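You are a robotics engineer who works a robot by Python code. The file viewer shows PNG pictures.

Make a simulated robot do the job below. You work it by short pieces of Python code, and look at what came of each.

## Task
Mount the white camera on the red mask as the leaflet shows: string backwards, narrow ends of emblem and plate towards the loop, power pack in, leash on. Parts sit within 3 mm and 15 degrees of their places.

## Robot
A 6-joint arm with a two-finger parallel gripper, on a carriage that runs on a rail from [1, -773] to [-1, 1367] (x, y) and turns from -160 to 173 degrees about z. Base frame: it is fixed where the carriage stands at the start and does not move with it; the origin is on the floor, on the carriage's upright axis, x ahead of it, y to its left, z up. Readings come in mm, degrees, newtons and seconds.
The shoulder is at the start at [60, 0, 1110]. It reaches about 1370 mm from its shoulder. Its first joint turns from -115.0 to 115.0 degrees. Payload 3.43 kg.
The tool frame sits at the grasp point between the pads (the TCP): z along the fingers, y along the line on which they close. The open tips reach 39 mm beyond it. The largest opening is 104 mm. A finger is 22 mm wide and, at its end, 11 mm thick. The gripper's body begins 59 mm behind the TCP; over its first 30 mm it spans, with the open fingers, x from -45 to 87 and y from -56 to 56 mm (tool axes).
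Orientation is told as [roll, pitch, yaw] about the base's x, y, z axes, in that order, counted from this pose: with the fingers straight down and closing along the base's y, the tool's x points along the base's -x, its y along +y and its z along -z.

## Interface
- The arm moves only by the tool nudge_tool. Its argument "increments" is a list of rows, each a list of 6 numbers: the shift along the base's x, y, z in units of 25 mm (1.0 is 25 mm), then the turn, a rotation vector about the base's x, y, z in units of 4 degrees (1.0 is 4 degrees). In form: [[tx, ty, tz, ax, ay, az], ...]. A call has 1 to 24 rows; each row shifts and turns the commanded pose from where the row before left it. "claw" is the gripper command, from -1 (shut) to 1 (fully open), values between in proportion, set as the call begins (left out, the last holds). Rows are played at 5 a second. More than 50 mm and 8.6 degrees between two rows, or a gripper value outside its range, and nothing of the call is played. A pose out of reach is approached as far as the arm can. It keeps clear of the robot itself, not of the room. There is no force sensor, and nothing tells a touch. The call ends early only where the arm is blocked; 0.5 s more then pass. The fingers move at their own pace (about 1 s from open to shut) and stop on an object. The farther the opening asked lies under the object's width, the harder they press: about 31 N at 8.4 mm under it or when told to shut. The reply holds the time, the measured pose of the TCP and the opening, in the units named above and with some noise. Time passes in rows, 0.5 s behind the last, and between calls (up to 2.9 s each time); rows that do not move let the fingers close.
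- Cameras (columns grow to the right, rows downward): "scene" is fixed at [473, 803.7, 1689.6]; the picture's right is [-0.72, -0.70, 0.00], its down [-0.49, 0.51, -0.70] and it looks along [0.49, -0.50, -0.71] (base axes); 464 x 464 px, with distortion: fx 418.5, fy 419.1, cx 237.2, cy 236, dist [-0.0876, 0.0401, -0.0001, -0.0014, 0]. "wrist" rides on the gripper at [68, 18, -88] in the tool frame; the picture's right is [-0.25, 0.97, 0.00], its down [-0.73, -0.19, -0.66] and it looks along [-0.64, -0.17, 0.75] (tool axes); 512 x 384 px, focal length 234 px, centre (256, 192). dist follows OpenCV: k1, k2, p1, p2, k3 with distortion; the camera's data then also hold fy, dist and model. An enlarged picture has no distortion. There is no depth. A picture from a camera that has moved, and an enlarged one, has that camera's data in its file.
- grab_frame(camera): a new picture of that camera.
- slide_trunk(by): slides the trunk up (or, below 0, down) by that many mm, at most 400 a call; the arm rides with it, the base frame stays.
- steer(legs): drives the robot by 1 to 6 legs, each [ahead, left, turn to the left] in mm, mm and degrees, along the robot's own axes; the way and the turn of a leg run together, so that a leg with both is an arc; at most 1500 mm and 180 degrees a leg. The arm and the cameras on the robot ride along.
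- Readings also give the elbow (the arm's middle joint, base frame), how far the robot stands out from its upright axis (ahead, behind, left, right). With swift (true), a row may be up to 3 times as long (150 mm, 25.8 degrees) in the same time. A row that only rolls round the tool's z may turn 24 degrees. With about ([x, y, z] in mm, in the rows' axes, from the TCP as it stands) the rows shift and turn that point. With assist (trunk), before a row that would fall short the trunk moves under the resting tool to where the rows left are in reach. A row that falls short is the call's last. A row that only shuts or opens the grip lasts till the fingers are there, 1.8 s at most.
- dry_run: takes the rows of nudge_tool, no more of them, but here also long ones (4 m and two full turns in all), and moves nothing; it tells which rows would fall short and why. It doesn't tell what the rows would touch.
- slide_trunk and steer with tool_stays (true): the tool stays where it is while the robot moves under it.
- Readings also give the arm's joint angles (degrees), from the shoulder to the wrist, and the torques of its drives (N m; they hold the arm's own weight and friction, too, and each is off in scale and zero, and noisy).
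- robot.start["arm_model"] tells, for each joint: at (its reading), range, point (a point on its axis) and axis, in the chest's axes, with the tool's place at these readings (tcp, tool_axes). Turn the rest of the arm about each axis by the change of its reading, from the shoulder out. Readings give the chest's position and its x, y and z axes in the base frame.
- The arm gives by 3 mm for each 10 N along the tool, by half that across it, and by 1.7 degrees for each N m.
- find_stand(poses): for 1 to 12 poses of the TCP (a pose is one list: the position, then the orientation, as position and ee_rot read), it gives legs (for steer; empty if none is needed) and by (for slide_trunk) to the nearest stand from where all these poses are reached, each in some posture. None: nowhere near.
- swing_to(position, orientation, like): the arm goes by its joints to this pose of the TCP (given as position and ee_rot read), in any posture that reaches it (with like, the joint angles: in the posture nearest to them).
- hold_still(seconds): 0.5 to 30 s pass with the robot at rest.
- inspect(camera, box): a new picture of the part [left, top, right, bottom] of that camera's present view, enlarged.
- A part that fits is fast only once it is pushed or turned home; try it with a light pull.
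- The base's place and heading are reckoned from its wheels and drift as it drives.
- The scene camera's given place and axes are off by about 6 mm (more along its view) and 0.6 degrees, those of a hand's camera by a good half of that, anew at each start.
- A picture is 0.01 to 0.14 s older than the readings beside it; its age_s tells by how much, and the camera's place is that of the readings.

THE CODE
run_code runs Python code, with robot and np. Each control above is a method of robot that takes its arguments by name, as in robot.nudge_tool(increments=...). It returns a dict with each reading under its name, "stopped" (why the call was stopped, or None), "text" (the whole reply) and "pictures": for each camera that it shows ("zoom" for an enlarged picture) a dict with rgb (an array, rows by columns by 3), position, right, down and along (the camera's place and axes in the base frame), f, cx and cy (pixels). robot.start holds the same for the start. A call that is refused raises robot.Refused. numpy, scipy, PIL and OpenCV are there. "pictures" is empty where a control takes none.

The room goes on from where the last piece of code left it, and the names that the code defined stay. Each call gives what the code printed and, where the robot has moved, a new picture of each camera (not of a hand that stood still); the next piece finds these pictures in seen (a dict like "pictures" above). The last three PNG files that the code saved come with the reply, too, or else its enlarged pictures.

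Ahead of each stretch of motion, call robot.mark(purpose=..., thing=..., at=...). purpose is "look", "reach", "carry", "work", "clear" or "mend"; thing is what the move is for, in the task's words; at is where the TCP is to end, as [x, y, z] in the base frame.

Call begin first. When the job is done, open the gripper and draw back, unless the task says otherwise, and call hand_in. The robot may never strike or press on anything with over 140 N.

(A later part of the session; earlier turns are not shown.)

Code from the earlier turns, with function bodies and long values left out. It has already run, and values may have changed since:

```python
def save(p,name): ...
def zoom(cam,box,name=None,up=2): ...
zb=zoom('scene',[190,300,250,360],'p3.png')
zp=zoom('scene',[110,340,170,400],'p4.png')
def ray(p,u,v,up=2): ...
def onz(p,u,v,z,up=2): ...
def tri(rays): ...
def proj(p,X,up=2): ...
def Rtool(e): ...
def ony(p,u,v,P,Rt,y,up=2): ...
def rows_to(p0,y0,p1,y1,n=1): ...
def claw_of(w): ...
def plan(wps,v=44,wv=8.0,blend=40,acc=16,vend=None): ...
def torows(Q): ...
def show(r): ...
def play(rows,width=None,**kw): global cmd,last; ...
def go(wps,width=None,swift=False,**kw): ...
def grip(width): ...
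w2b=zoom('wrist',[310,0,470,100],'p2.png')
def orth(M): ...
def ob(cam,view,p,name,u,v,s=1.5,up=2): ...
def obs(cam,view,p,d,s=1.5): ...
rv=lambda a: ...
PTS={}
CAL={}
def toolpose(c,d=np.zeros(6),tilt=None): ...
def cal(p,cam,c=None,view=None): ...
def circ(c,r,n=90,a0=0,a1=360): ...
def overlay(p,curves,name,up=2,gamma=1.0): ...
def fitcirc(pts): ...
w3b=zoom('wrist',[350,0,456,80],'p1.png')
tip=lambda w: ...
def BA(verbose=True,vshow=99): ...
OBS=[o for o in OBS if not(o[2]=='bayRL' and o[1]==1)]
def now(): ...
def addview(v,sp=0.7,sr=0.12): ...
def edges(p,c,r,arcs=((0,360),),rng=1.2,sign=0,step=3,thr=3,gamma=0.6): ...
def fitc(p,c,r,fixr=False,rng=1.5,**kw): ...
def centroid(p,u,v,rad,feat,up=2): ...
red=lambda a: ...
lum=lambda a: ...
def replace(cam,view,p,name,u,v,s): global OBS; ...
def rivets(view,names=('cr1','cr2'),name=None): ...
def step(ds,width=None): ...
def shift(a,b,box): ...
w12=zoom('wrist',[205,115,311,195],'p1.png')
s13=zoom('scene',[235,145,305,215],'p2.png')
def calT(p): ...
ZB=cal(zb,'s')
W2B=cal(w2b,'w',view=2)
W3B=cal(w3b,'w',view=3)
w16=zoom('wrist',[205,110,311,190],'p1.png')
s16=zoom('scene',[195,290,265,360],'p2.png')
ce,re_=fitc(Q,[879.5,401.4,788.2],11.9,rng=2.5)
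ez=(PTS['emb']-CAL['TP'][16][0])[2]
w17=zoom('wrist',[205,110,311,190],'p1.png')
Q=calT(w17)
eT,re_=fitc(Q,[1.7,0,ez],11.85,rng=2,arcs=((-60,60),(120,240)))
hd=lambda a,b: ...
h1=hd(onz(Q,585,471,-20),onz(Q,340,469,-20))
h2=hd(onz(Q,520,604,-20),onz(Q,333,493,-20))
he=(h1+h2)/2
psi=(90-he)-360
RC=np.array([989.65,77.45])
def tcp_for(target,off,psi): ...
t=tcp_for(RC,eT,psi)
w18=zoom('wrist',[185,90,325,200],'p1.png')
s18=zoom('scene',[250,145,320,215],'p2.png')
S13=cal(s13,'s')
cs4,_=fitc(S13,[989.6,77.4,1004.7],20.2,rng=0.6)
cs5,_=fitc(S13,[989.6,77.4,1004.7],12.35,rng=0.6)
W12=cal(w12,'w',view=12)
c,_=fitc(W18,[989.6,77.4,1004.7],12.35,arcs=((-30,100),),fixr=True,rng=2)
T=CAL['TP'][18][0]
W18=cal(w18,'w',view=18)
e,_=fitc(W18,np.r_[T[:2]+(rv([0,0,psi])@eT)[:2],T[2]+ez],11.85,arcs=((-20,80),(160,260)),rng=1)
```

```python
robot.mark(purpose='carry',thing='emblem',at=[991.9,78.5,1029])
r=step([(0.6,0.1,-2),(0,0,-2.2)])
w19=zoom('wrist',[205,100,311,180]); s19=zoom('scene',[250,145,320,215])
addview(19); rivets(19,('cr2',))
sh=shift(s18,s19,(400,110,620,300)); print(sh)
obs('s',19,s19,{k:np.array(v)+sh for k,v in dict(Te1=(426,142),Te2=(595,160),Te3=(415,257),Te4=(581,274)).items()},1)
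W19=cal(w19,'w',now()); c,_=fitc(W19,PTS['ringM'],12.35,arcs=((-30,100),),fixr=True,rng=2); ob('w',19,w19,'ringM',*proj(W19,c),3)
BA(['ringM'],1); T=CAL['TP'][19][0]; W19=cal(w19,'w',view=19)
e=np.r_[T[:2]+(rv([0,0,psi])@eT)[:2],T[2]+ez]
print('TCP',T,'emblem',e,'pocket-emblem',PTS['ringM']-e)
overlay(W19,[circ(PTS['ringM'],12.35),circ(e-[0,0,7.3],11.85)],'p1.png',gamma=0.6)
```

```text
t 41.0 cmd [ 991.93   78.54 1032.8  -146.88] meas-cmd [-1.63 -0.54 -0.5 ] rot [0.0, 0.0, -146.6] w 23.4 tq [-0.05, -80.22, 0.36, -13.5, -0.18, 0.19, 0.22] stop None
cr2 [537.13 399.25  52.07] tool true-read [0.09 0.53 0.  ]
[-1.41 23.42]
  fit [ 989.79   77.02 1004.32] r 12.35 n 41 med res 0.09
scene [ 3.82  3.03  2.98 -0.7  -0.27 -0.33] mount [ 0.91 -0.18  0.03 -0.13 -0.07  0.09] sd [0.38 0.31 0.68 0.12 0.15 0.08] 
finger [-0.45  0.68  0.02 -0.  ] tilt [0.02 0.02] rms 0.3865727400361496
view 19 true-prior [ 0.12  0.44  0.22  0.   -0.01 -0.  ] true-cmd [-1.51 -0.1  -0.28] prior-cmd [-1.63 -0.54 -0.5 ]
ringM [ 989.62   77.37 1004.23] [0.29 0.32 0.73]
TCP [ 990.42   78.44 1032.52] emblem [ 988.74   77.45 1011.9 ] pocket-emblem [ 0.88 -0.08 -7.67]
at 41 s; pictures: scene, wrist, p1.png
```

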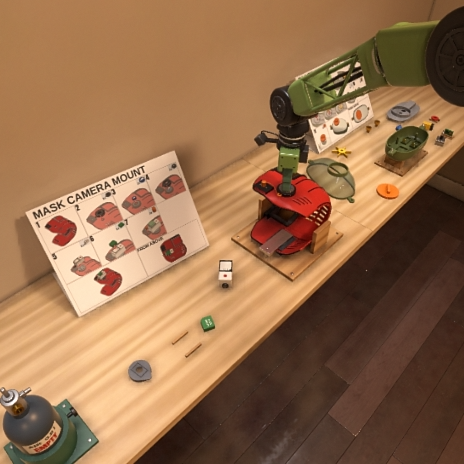

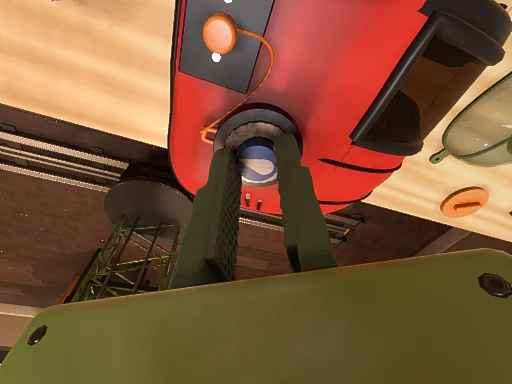

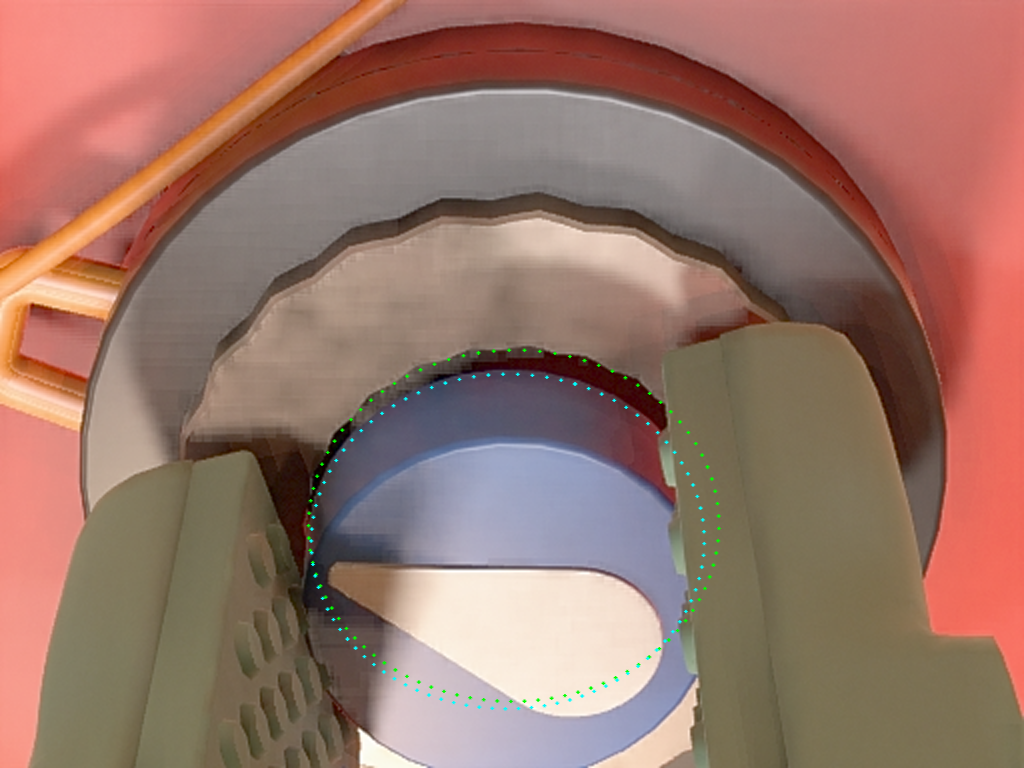

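```python
def check_emb(v):
    global w19,s19
    w19=zoom('wrist',[205,100,311,180]); s19=zoom('scene',[250,145,320,215])
    addview(v); rivets(v,('cr2',))
    sh=shift(s18,s19,(400,110,620,300)); print(sh)
    obs('s',v,s19,{k:np.array(q)+sh for k,q in dict(Te1=(426,142),Te2=(595,160),Te3=(415,257),Te4=(581,274)).items()},1)
    BA([],1); T=CAL['TP'][v][0]; W=cal(w19,'w',view=v)
    e=np.r_[T[:2]+(rv([0,0,psi])@eT)[:2],T[2]+ez]
    print('TCP',T,'emblem',e,'pocket-emblem',PTS['ringM']-e)
    overlay(W,[circ(PTS['ringM'],12.35),circ(e,11.85)],'p1.png',gamma=0.6)
r=step([(0.9,-0.1,0)])
check_emb(20)
```

```text
t 41.3 cmd [ 992.83   78.44 1032.8  -146.88] meas-cmd [-1.43 -0.44 -0.8 ] rot [0.0, 0.0, -146.6] w 23.4 tq [-0.33, -79.87, 0.35, -13.0, -0.17, -0.14, 0.22] stop None
cr2 [529.02 388.88  51.25] tool true-read [-0.15  0.38  0.  ]
[-5.14 20.68]
scene [ 3.91  3.07  2.92 -0.7  -0.27 -0.33] mount [ 0.91 -0.18  0.03 -0.13 -0.07  0.09] sd [0.38 0.31 0.68 0.12 0.15 0.08] 
finger [-0.45  0.68  0.02 -0.  ] tilt [0.02 0.02] rms 0.383483060009407
view 20 true-prior [-0.    0.27  0.41  0.03  0.02  0.01] true-cmd [-1.43 -0.17 -0.39] prior-cmd [-1.43 -0.44 -0.8 ]
TCP [ 991.4    78.27 1032.41] emblem [ 989.72   77.28 1011.8 ] pocket-emblem [-0.1   0.05 -7.63]
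at 41 s; pictures: scene, wrist, p1.png
```

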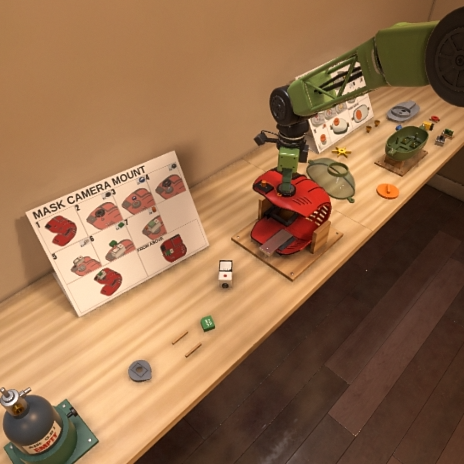

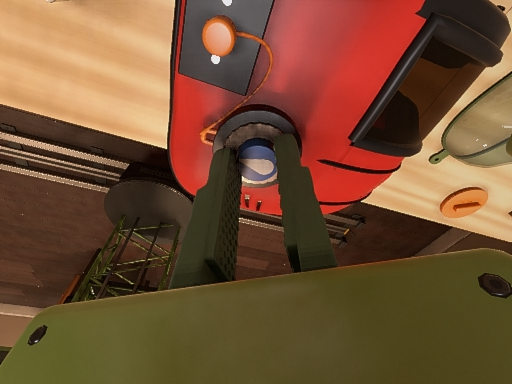

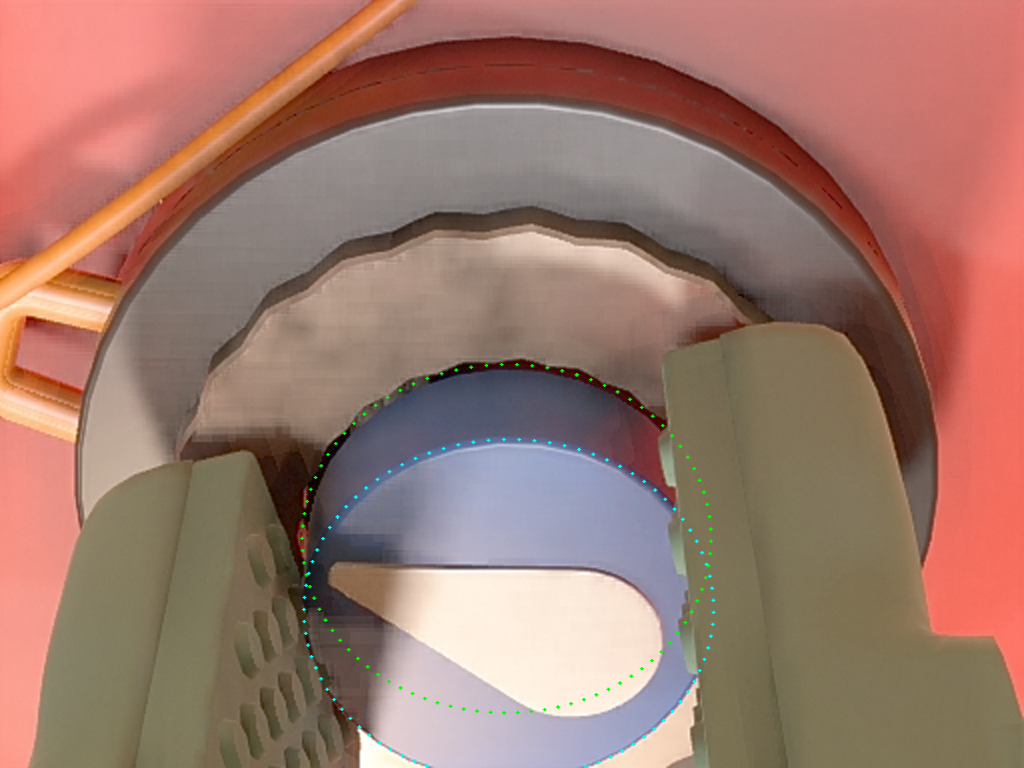

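```python
r=step([(0,0,-1.2),(0,0,-1.2),(0,0,-1.2)])
check_emb(21)
```

```text
t 42.1 cmd [ 992.83   78.44 1029.2  -146.88] meas-cmd [-1.93 -0.44  0.6 ] rot [0.0, 0.0, -146.6] w 23.4 tq [-0.6, -78.84, 0.61, -14.23, -0.06, 0.0, 0.21] stop None
cr2 [518.74 417.89  51.12] tool true-read [0.91 0.35 0.  ]
[-8.4  31.28]
scene [ 3.99  3.15  2.86 -0.71 -0.27 -0.34] mount [ 0.93 -0.17  0.02 -0.13 -0.08  0.1 ] sd [0.38 0.31 0.68 0.12 0.15 0.08] 
finger [-0.45  0.68  0.02 -0.  ] tilt [0.01 0.03] rms 0.3827711543173457
view 21 true-prior [0.86 0.29 0.13 0.03 0.01 0.  ] true-cmd [-1.07 -0.15  0.73] prior-cmd [-1.93 -0.44  0.6 ]
TCP [ 991.76   78.29 1029.93] emblem [ 990.08   77.3  1009.31] pocket-emblem [-0.52  0.02 -5.13]
at 42 s; pictures: scene, wrist, p1.png
```

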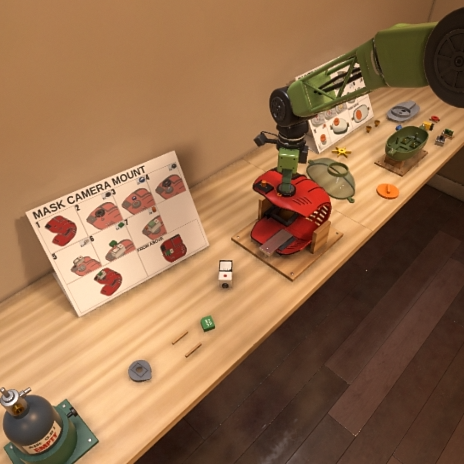

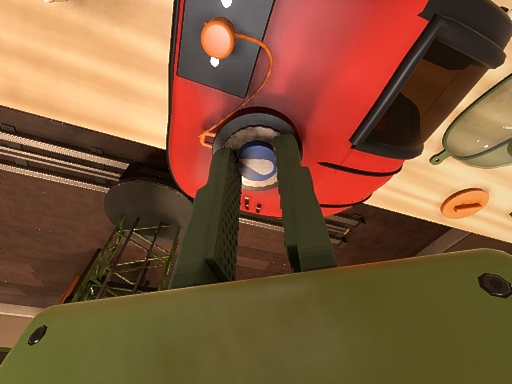

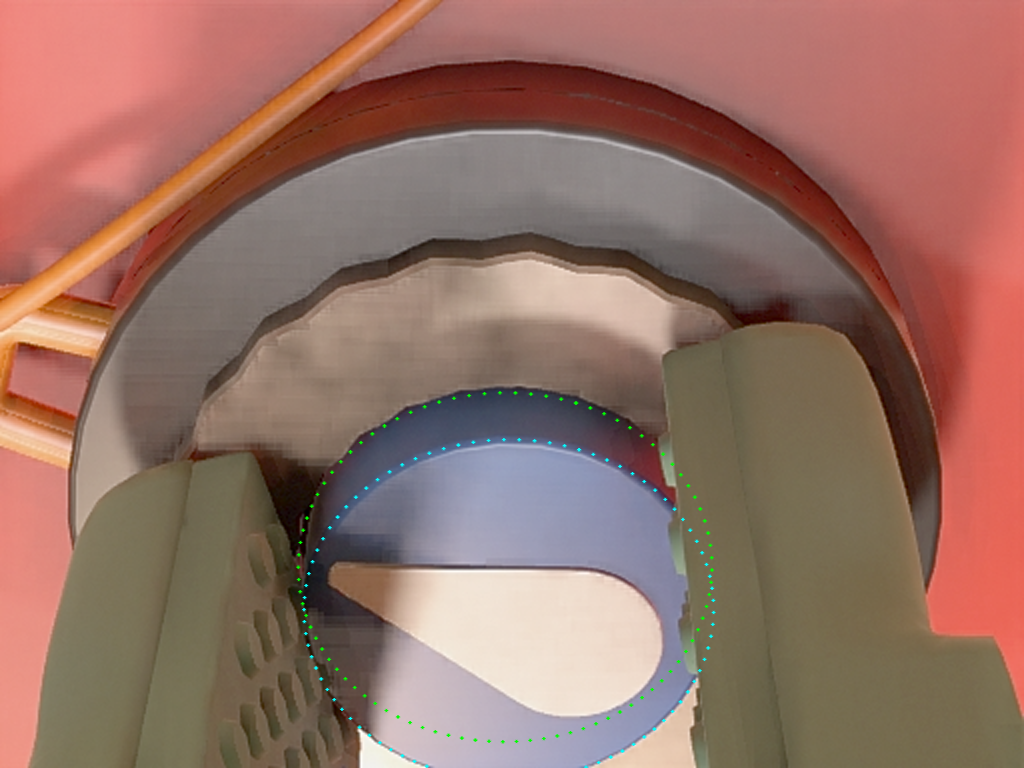

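```python
robot.mark(purpose='work',thing='emblem',at=[992.4,78.4,1024.7])
r=step([(-0.4,0,-1.5),(0,0,-1.5),(0,0,-1.5)])
check_emb(22)
```

```text
t 42.8 cmd [ 992.43   78.44 1024.7  -146.88] meas-cmd [-0.33 -0.34  5.7 ] rot [0.2, 0.0, -146.6] w 23.4 tq [0.02, -68.29, 0.45, -7.72, -0.1, -0.01, 0.15] stop None
cr2 [518.94 367.47  51.73] tool true-read [-0.71  0.08  0.  ]
[-6.07 34.32]
scene [ 3.89  3.16  2.99 -0.71 -0.27 -0.34] mount [ 0.91 -0.18  0.03 -0.13 -0.07  0.1 ] sd [0.38 0.31 0.68 0.12 0.15 0.08] 
finger [-0.45  0.68  0.02 -0.  ] tilt [0.02 0.02] rms 0.3814361388652074
view 22 true-prior [-0.81  0.13 -0.67 -0.02 -0.02  0.01] true-cmd [-1.14 -0.22  5.03] prior-cmd [-0.33 -0.34  5.7 ]
TCP [ 991.29   78.23 1029.73] emblem [ 989.61   77.23 1009.11] pocket-emblem [-0.    0.05 -4.91]
at 43 s; pictures: scene, wrist, p1.png
```

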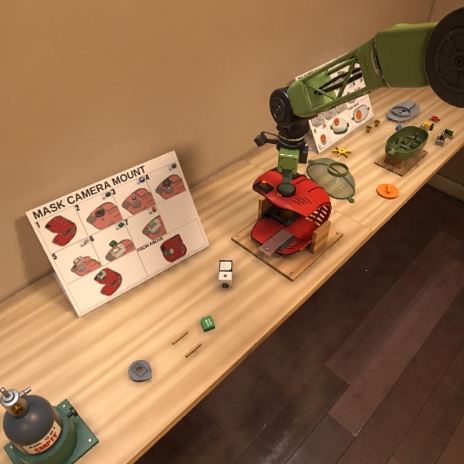

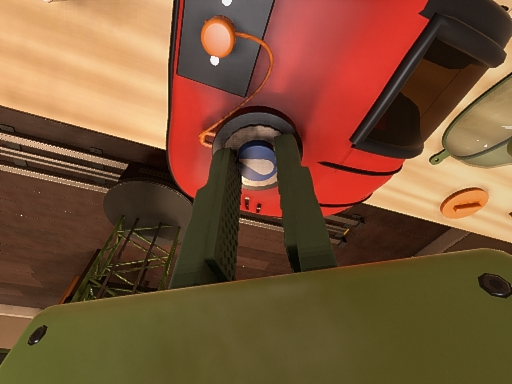

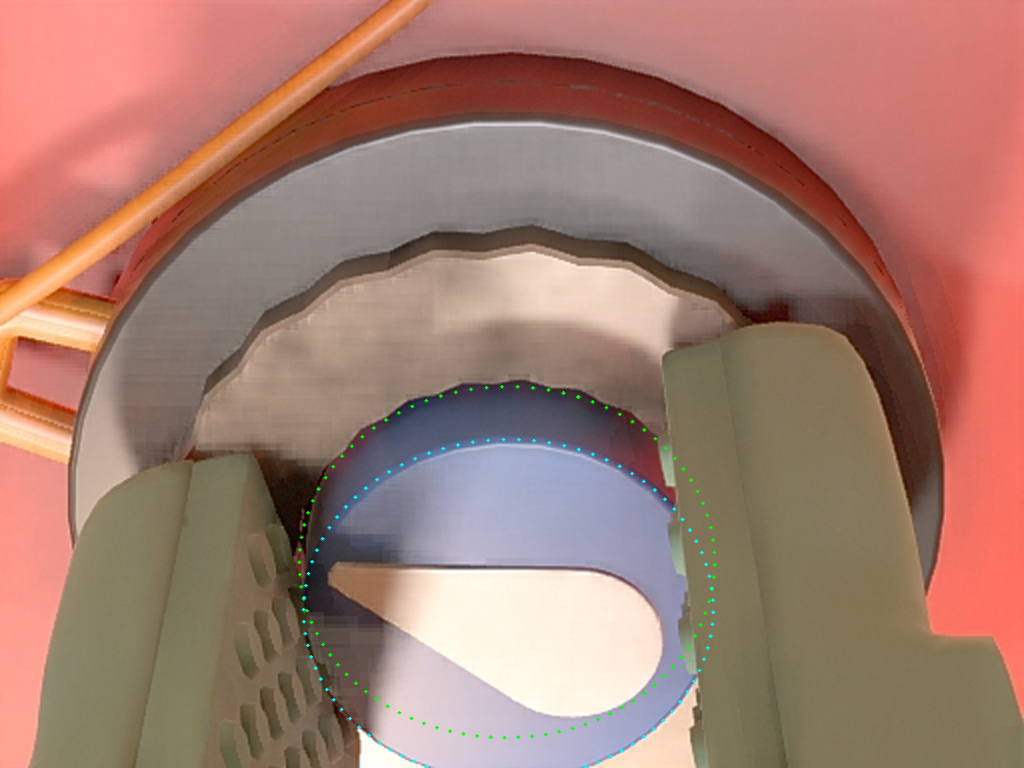

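```python
s22=s19
robot.mark(purpose='work',thing='emblem',at=[992.4,78.4,1031.7])
r=step([(0,0,3.5),(0,0,3.5)])
s23=zoom('scene',[250,145,320,215]); print('gripper px',shift(s22,s23,(400,130,620,330)))
w23=zoom('wrist',[205,100,311,180],'p1.png')
print('emblem in hand px',shift(w19,w23,(400,450,650,740)),'ring px',shift(w19,w23,(300,60,740,300)))
```

```text
t 43.4 cmd [ 992.43   78.44 1031.7  -146.88] meas-cmd [-0.33 -0.44 -1.3 ] rot [0.0, -0.1, -146.6] w 23.4 tq [1.91, -82.57, 0.14, -15.88, -0.12, -0.67, 0.13] stop None
gripper px [-0.37 -2.48]
emblem in hand px [-0.31 -0.04] ring px [-0.29 -1.91]
at 43 s; pictures: scene, wrist, p1.png
```

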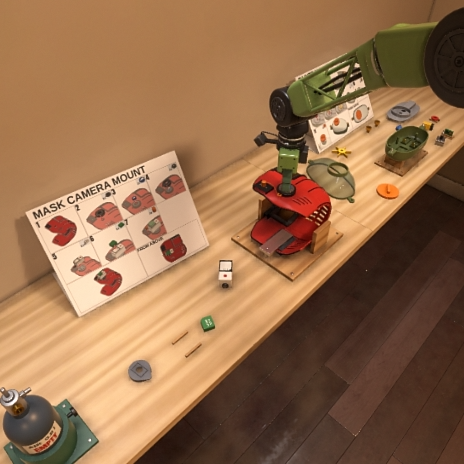

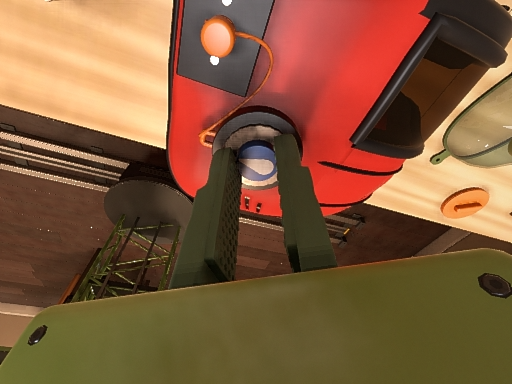

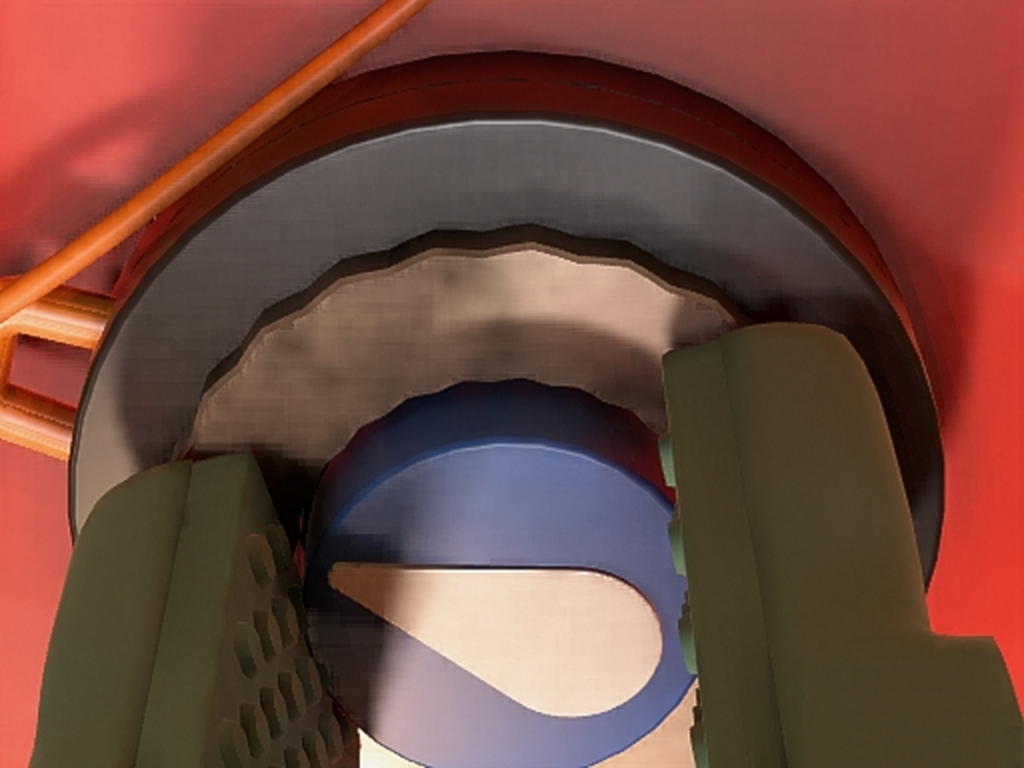

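```python
robot.mark(purpose='clear',thing='emblem',at=[992.4,78.4,1031.7])
grip(31)
ZP=cal(zp,'s')
for zz in (790,793,796):
    c,r_=fitc(ZP,onz(ZP,458,456,zz),26,arcs=((-110,130),),rng=2.5)
    print(zz,'hole',fitc(ZP,onz(ZP,458,456,zz),7.8,rng=1.5)[0],'frame',[onz(ZP,*q,zz+2.5)[:2] for q in[(436,333),(590,451),(478,570),(323,448)]],'tip',onz(ZP,626,590,zz))
bt=np.array([onz(ZP,*q,781) for q in[(330,600),(380,637),(445,651),(510,640),(555,617),(642,480)]]); print(bt,fitcirc(bt))
c,r_=fitc(ZP,onz(ZP,458,456,793),26,arcs=((-110,130),),rng=2.5)
overlay(ZP,[circ(c,r_),circ([c[0],c[1],781],r_)],'p1.png',gamma=0.7)
```

```text
t 44.0 cmd [ 992.43   78.44 1031.7  -146.88] meas-cmd [-1.33 -1.14 -0.5 ] rot [0.0, -0.1, -146.6] w 31.1 tq [-0.13, -79.47, 0.82, -13.3, -0.05, 0.02, 0.17] stop None
  fit [963.28 623.4  790.  ] r 26.09 n 80 med res 0.12
  fit [963.28 623.44 790.  ] r 7.95 n 120 med res 0.03
790 hole [963.28 623.44 790.  ] frame [array([981.06, 613.76]), array([947.69, 609.24]), array([944.34, 633.09]), array([977.84, 637.6 ])] tip [926.76 618.91 790.  ]
  fit [961.66 624.01 793.  ] r 26.00 n 80 med res 0.12
  fit [961.66 624.05 793.  ] r 7.93 n 120 med res 0.03
793 hole [961.66 624.05 793.  ] frame [array([979.38, 614.4 ]), array([946.12, 609.9 ]), array([942.79, 633.67]), array([976.17, 638.16])] tip [925.27 619.53 793.  ]
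  fit [960.04 624.61 796.  ] r 25.91 n 80 med res 0.08
  fit [960.04 624.67 796.  ] r 7.90 n 120 med res 0.03
796 hole [960.04 624.67 796.  ] frame [array([977.7 , 615.04]), array([944.55, 610.56]), array([941.23, 634.25]), array([974.5 , 638.72])] tip [923.77 620.16 796.  ]
[[962.75 649.63 781.  ]
 [952.31 647.88 781.  ]
 [943.31 642.33 781.  ]
 [937.58 634.36 781.  ]
 [935.6  627.31 781.  ]
 [943.95 604.08 781.  ]] (array([961.41, 623.5 ]), np.float64(26.119350205669704))
  fit [961.66 624.01 793.  ] r 26.00 n 80 med res 0.12
at 44 s; pictures: scene, wrist, p1.png
```

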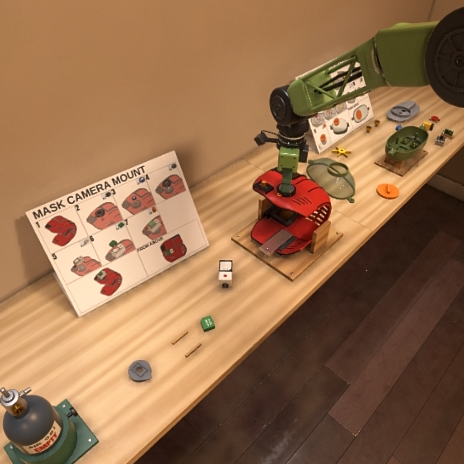

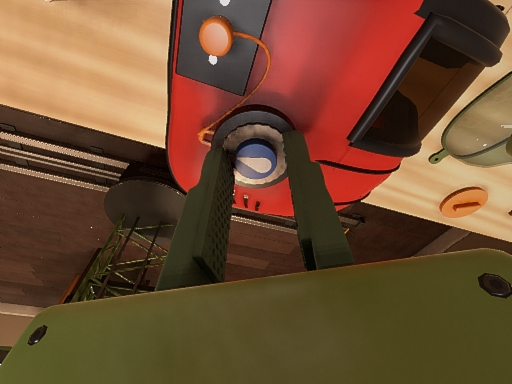

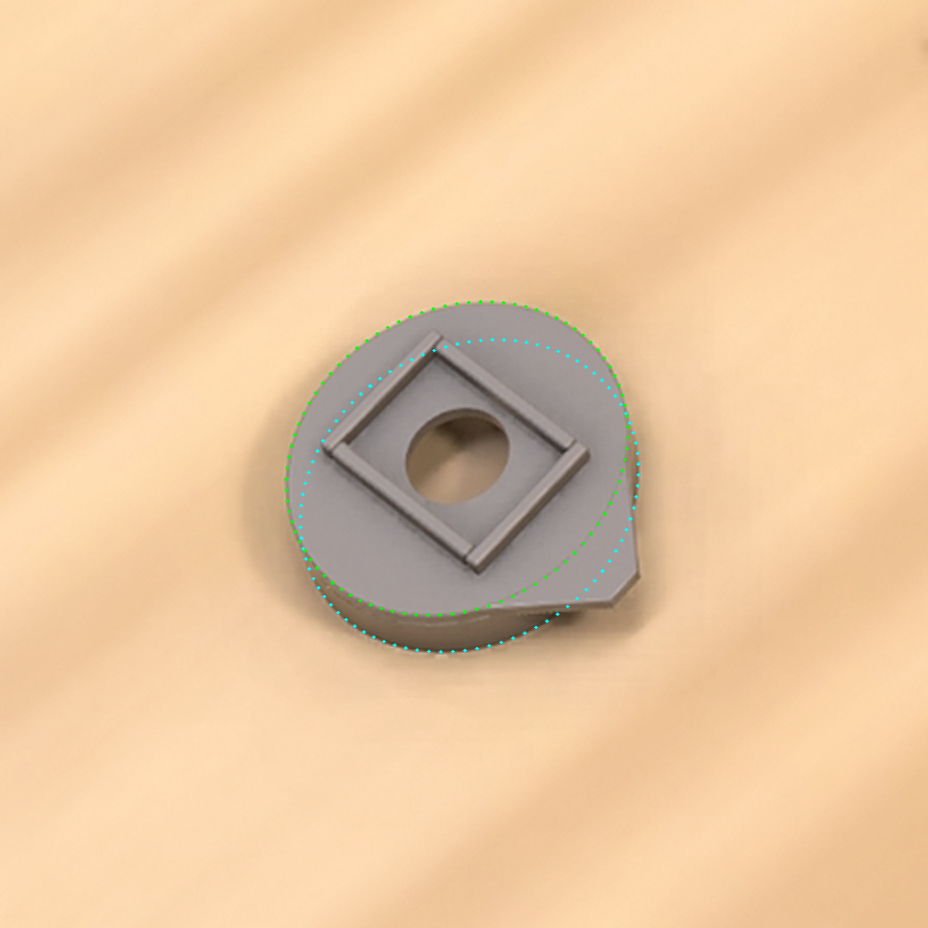

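```python
def go(wps,width=None,**kw):
    kw.setdefault('v',48); kw.setdefault('wv',8.4); kw.setdefault('acc',16); sw=False
    rows=torows(plan(wps,**kw))
    while len(rows)>24:
        sw=True; kw['v']*=1.06; kw['wv']*=1.06; kw['acc']*=1.04; rows=torows(plan(wps,**kw))
    print(len(rows),'rows',sw)
    return play(rows,width,**({'swift':True} if sw else {}))
robot.mark(purpose='reach',thing='plate',at=[962.3,623.7,814.7])
r=go([[992.4,78.4,1075,-146.9],[975,330,1030,-68],[962.3,623.7,895,7.5],[962.3,623.7,814.7,7.5]],width=66,vend=11,blend=[22,120,50])
w24=zoom('wrist',[180,90,340,210],'p1.png')
s24=zoom('scene',[100,320,170,390],'p2.png')
```

```text
24 rows False
t 49.2 cmd [962.3 623.7 814.7   7.5] meas-cmd [-0.6  0.2  0.3] rot [0.1, -0.2, 7.8] w 66.3 tq [-0.47, -84.08, 0.03, -10.38, -0.08, 0.05, 0.27] stop None
at 49 s; pictures: scene, wrist, p1.png, p2.png
```

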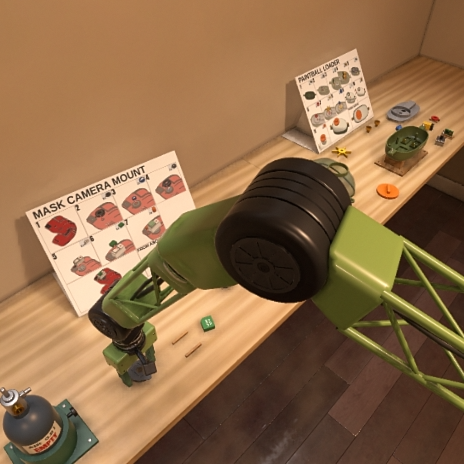

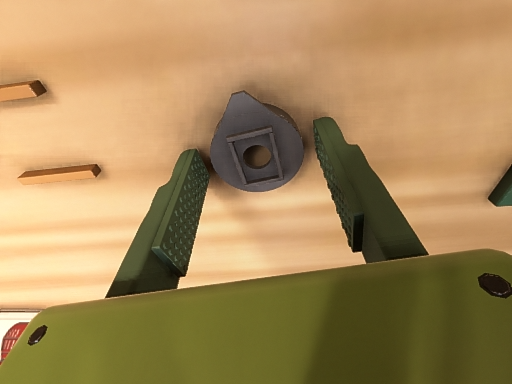

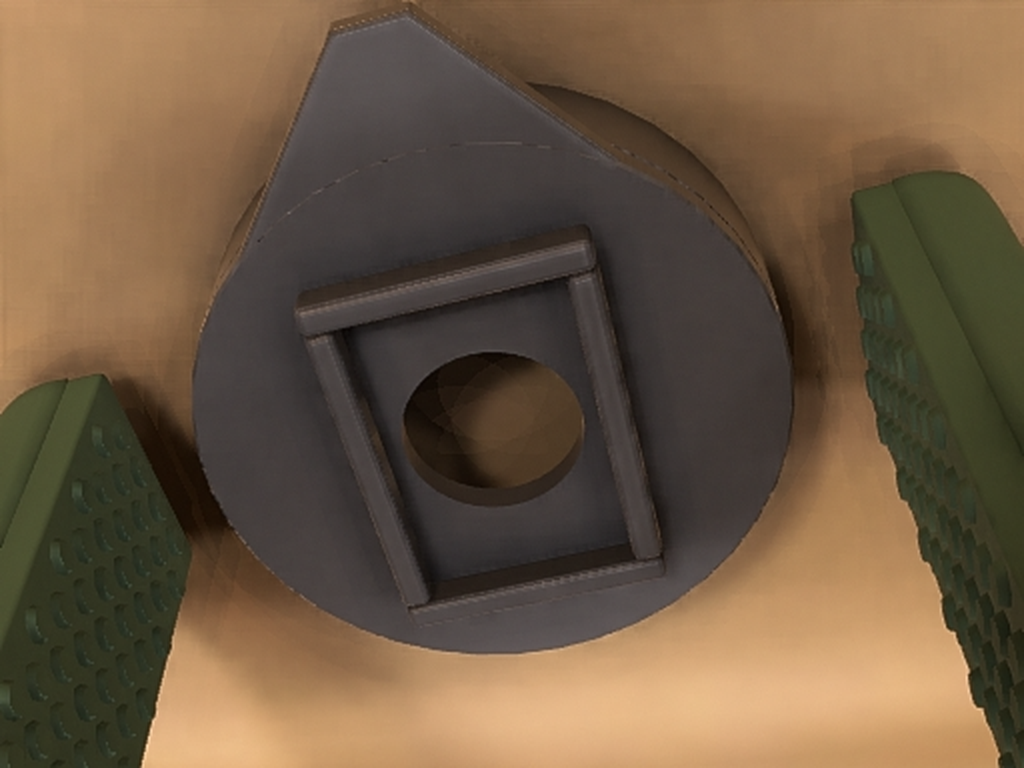

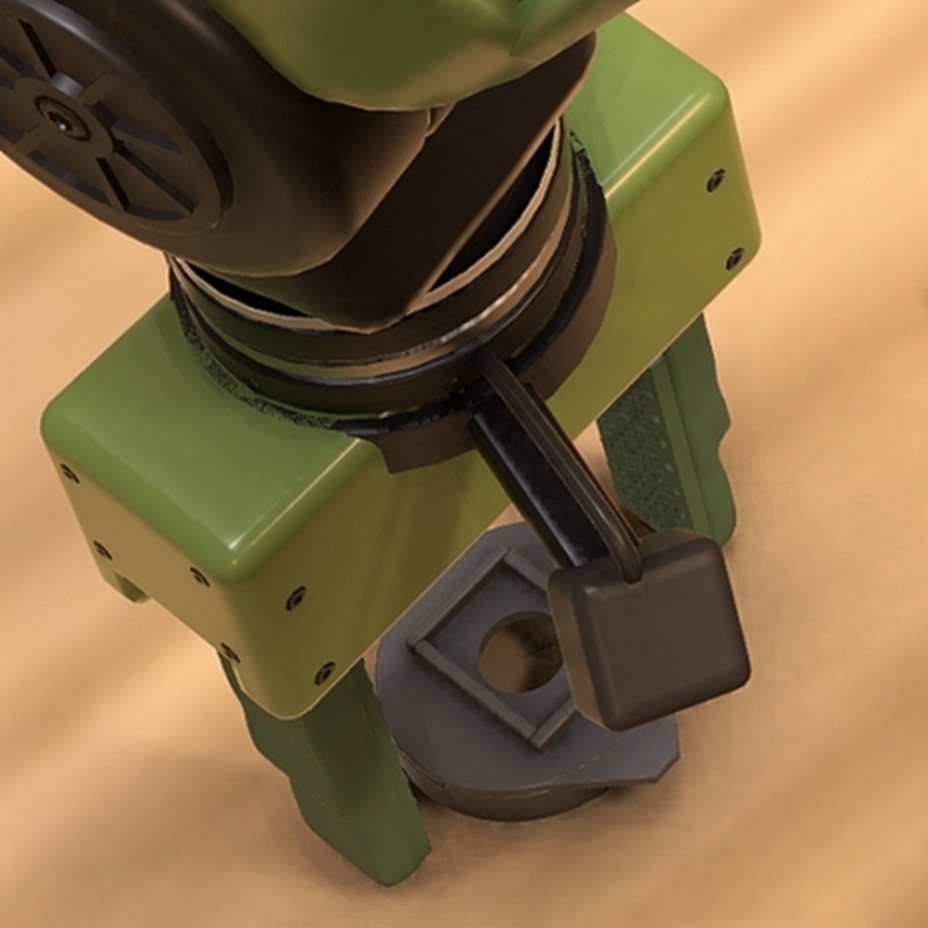

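```python
addview(24); Q=cal(w24,'w',now())
c,_=fitc(Q,[961.6,624,793],26,arcs=((-100,120),),rng=2.5); ch,_=fitc(Q,c,7.9,rng=0.8)
ob('w',24,w24,'plate',*proj(Q,c),1.5); ob('s',None,zp,'plate',*proj(ZP,[961.66,624.03,793]),0.8)
obs('s',24,s24,dict(Ts1=(296,599),Ts2=(324,672),Ts3=(715,181),Ts4=(735,259)),1.2)
BA(['plate','ringM'],1); pz=(PTS['plate']-CAL['TP'][24][0])[2]; print(CAL['TP'][24][0],PTS['plate']-CAL['TP'][24][0])
robot.mark(purpose='reach',thing='plate',at=[962.3,623.7,814.7])
grip(42)
w25=zoom('wrist',[175,80,345,205]); Q=calT(w25)
pT,_=fitc(Q,[0,0,pz],26,arcs=((-70,70),),rng=2,fixr=False); fitc(Q,pT,7.9,rng=0.8)
overlay(Q,[circ(pT,26),circ(pT-[0,0,12],26),circ(pT,7.9)],'p1.png',gamma=0.6)
```

```text
fit [959.56 624.17 793.  ] r 25.71 n 74 med res 0.05
  fit [959.91 624.18 793.  ] r 7.82 n 117 med res 0.02
scene [ 3.34  3.21  3.26 -0.72 -0.25 -0.29] mount [ 1.   -0.25  0.01 -0.14 -0.09  0.06] sd [0.36 0.3  0.68 0.12 0.15 0.07] 
finger [-0.44  0.69  0.03 -0.  ] tilt [-0.02  0.03] rms 0.38699256712348046
view 24 true-prior [ 0.72 -0.23  0.27 -0.06 -0.1  -0.05] true-cmd [ 0.12 -0.03  0.57] prior-cmd [-0.6  0.2  0.3]
plate [962.99 623.54 789.23] [1.42 0.58 2.35]
ringM [ 989.64   77.35 1004.22] [0.27 0.28 0.71]
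[962.42 623.67 815.27] [  0.57  -0.13 -26.04]
t 50.0 cmd [962.3 623.7 814.7   7.5] meas-cmd [-0.8  0.1  0.6] rot [0.1, -0.2, 7.8] w 52.5 tq [-0.3, -82.91, -0.27, -10.08, -0.09, 0.1, 0.12] stop None
  fit [  1.24  -0.44 -26.04] r 26.64 n 47 med res 0.03
  fit [  1.47  -0.52 -26.04] r 8.14 n 116 med res 0.02
at 50 s; pictures: scene, wrist, p1.png
```

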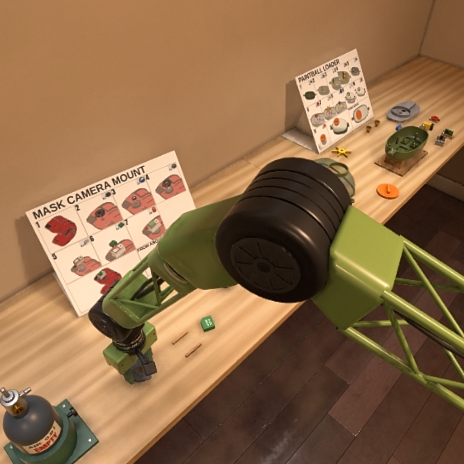

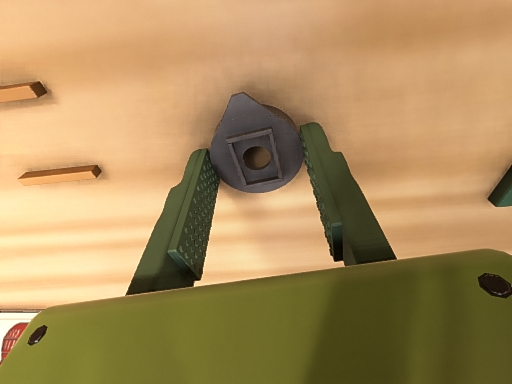

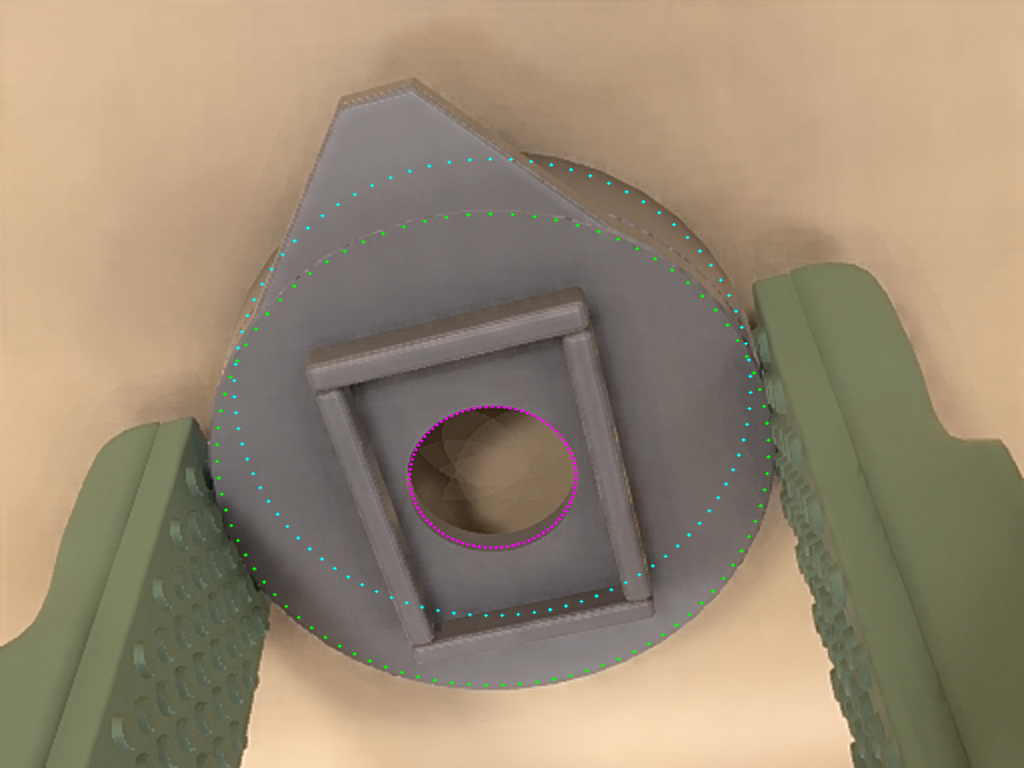

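```python
for z_ in (-24,-23.5,-23):
    c,r_=fitc(Q,[0,0,z_],26.1,arcs=((-70,70),),rng=2); fitc(Q,c,7.9,rng=0.8)
pz=-23.5; pT,_=fitc(Q,[0,0,pz],26.1,arcs=((-70,70),),rng=2,fixr=True); h,_=fitc(Q,pT,7.95,rng=0.8); pT=(pT+h)/2
for q in[(530,152),(600,173),(670,222),(720,281),(277,250)]:
    zs_=np.linspace(-45,-25,401); d=[np.linalg.norm(onz(Q,*q,z_)[:2]-pT[:2]) for z_ in zs_]; print('bottom z',zs_[np.argmin(np.abs(np.array(d)-26.1))])
fr=np.array([onz(Q,*q,pz+2.5) for q in[(308,368),(586,303),(654,615),(418,662)]]); print(fr-pT, hd(fr[3],fr[0]),hd(fr[2],fr[1]),hd(fr[0],fr[1])+90)
fi=np.array([onz(Q,*q,pz+2.5) for q in[(341,388),(563,340),(624,600),(436,641)]]); print('inner',fi-pT)
tp=(onz(Q,341,109,pz)+onz(Q,416,90,pz))/2; print(tp-pT,hd(pT,tp))
```

```text
fit [ -0.02  -0.11 -24.  ] r 26.15 n 47 med res 0.02
  fit [  0.18  -0.19 -24.  ] r 7.99 n 116 med res 0.03
  fit [ -0.35  -0.04 -23.5 ] r 26.05 n 47 med res 0.03
  fit [ -0.13  -0.11 -23.5 ] r 7.96 n 116 med res 0.02
  fit [ -0.66   0.05 -23.  ] r 25.92 n 47 med res 0.03
  fit [ -0.45  -0.03 -23.  ] r 7.92 n 116 med res 0.02
  fit [ -0.42  -0.03 -23.5 ] r 26.10 n 47 med res 0.04
  fit [ -0.13  -0.11 -23.5 ] r 7.96 n 116 med res 0.02
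bottom z -35.7
bottom z -34.95
bottom z -32.6
bottom z -30.2
bottom z -34.9
[[-16.53 -11.98   2.5 ]
 [-16.35  12.27   2.5 ]
 [ 17.59  11.84   2.5 ]
 [ 17.52 -12.3    2.5 ]] 179.46579137521408 179.26761833187692 179.57811887101252
inner [[-13.99  -9.86   2.5 ]
 [-13.56   9.69   2.5 ]
 [ 15.01   9.35   2.5 ]
 [ 15.34  -9.78   2.5 ]]
[-35.61   0.23   0.  ] 179.62350417740475
at 50 s; pictures: none, as the robot has not moved
```

```python
OBS=[o for o in OBS if o[2]!='plate']
psi=-89.5; RC=PTS['ringM'][:2].copy(); t=tcp_for(RC,pT,psi)+[0.6,0]; print(t)
robot.mark(purpose='carry',thing='plate',at=[float(t[0]),float(t[1]),1047])
r=go([[962.3,623.7,890,7.5],[975,300,1060,-50],[*t,1090,psi],[*t,1047,psi]],vend=9,blend=[55,120,32])
w26=zoom('wrist',[160,50,360,200],'p1.png')
s26=zoom('scene',[250,140,320,210],'p2.png')
```

```text
[990.32  77.07]
19 rows False
t 54.3 cmd [ 990.32   77.07 1047.    -89.5 ] meas-cmd [-0.82 -0.07  2.  ] rot [0.0, -0.2, -89.2] w 52.5 tq [-0.22, -78.9, -0.12, -13.1, -0.2, -0.02, 0.28] stop None
at 54 s; pictures: scene, wrist, p1.png, p2.png
```

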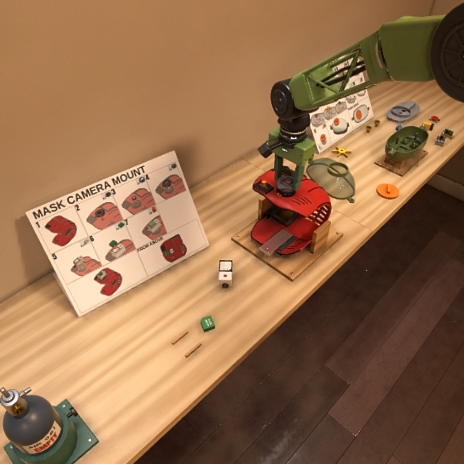

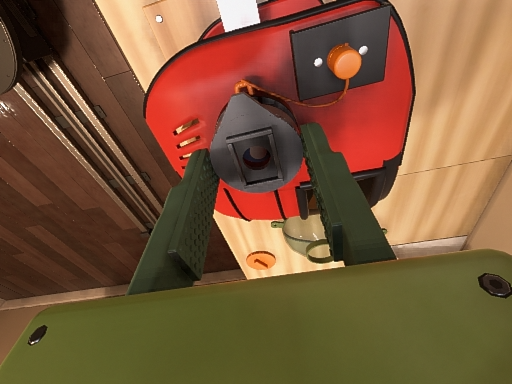

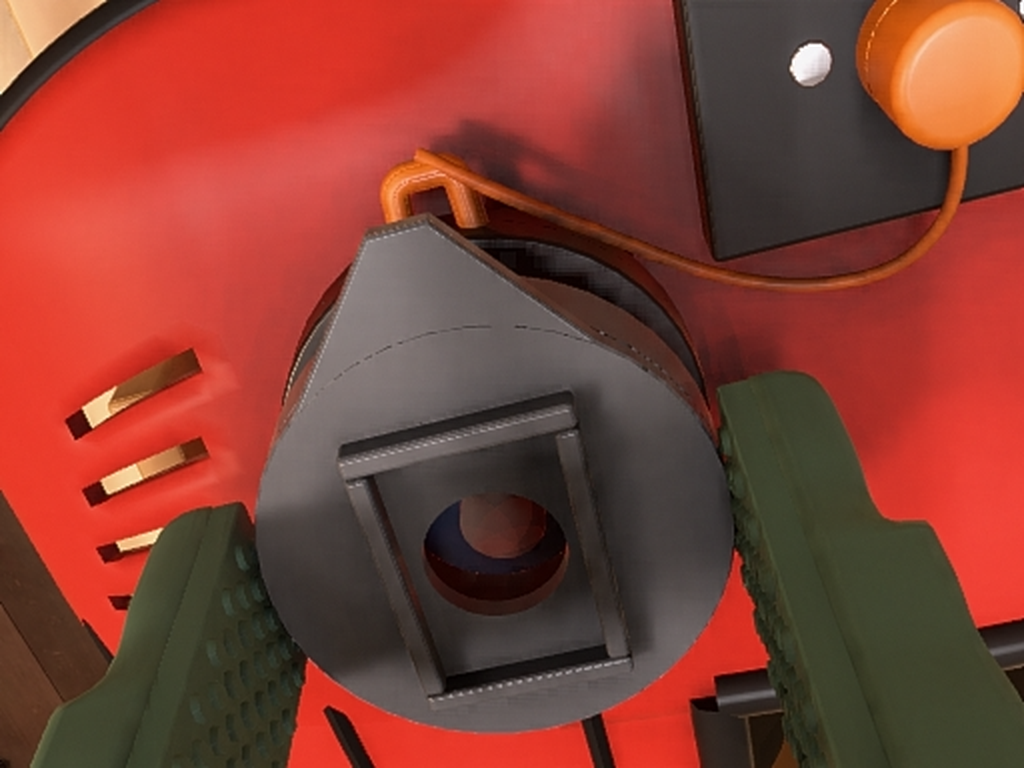

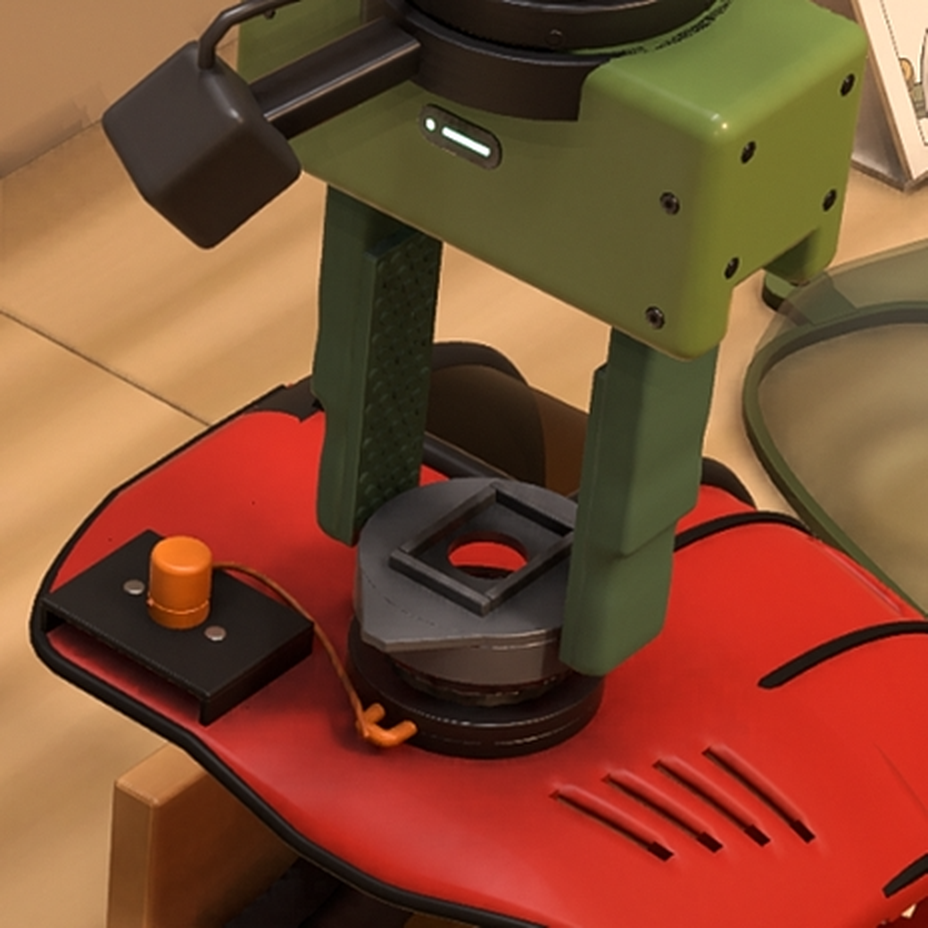

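```python
def rivets(view,names=('cr1','cr2'),name=None,rad=36):
    full=cal(seen['wrist'],'w',now())
    for n in names:
        u,v=proj(full,PTS[n],1)
        if not(8<u<504 and 8<v<376): print(n,'out of view'); continue
        l=int(np.clip(u-43,0,512-86));t=int(np.clip(v-32,0,384-64))
        z=zoom('wrist',[l,t,l+86,t+64],name); Z=cal(z,'w',now()); q=proj(Z,PTS[n])
        mn=lambda a:a.min(2)
        c=centroid(z,q[0],q[1],int(min(rad,q[1]/2-2)),mn); c=centroid(z,c[0],c[1],int(min(rad,c[1]/2-2)),mn)
        print(n,np.array(c),'tool true-read',PTS[n]-onz(Z,c[0],c[1],PTS[n][2])); ob('w',view,z,n,c[0],c[1],2.5)
addview(26); rivets(26,('cr2',))
SC26=dict(Te1=(748,152),Te2=(847,84),Te3=(731,268),Te4=(829,199),Ts3=(670,203),Ts4=(654,317))
obs('s',26,s26,SC26,1)
BA(['ringM'],1); T=CAL['TP'][26][0]; W26=cal(w26,'w',view=26); S26=cal(s26,'s')
e=np.r_[T[:2]+(rv([0,0,psi])@pT)[:2],T[2]+pz]
print('TCP',T,'plate',e,'ring-plate',PTS['ringM']-e)
fitc(W26,e,26.1,arcs=((-150,-30),),fixr=True,rng=1); fitc(S26,e,26.1,arcs=((-70,20),(140,165)),fixr=True,rng=1); fitc(S26,e,7.95,rng=0.8)
cur=[circ(e,26.1),circ(e-[0,0,12],26.1),circ(PTS['ringM']-[0,0,2.6],26.1),circ(PTS['ringM']-[0,0,11.7],26.1),circ(e,7.95)]
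overlay(W26,cur,'p1.png',gamma=0.55); overlay(S26,cur,'p2.png',gamma=0.55)
```

```text
cr2 [527.62 399.75  45.6 ] tool true-read [-0.14  0.34  0.  ]
scene [ 3.26  3.62  3.04 -0.74 -0.27 -0.3 ] mount [ 0.99 -0.21  0.02 -0.13 -0.1   0.08] sd [0.36 0.3  0.68 0.11 0.15 0.07] 
finger [-0.44  0.69  0.02 -0.  ] tilt [-0.01  0.03] rms 0.3902722279846016
view 26 true-prior [ 0.09  0.09 -1.53 -0.12 -0.01 -0.13] true-cmd [-0.72  0.01  0.47] prior-cmd [-0.82 -0.07  2.  ]
ringM [ 989.65   77.33 1004.34] [0.26 0.28 0.71]
TCP [ 989.59   77.09 1047.47] plate [ 989.52   77.37 1023.97] ring-plate [  0.12  -0.04 -19.63]
  fit [ 989.5    77.39 1023.97] r 26.10 n 40 med res 0.03
  fit [ 989.48   77.28 1023.97] r 26.10 n 37 med res 0.12
  fit [ 989.98   77.2  1023.97] r 7.86 n 111 med res 0.08
at 54 s; pictures: p1.png, p2.png
```

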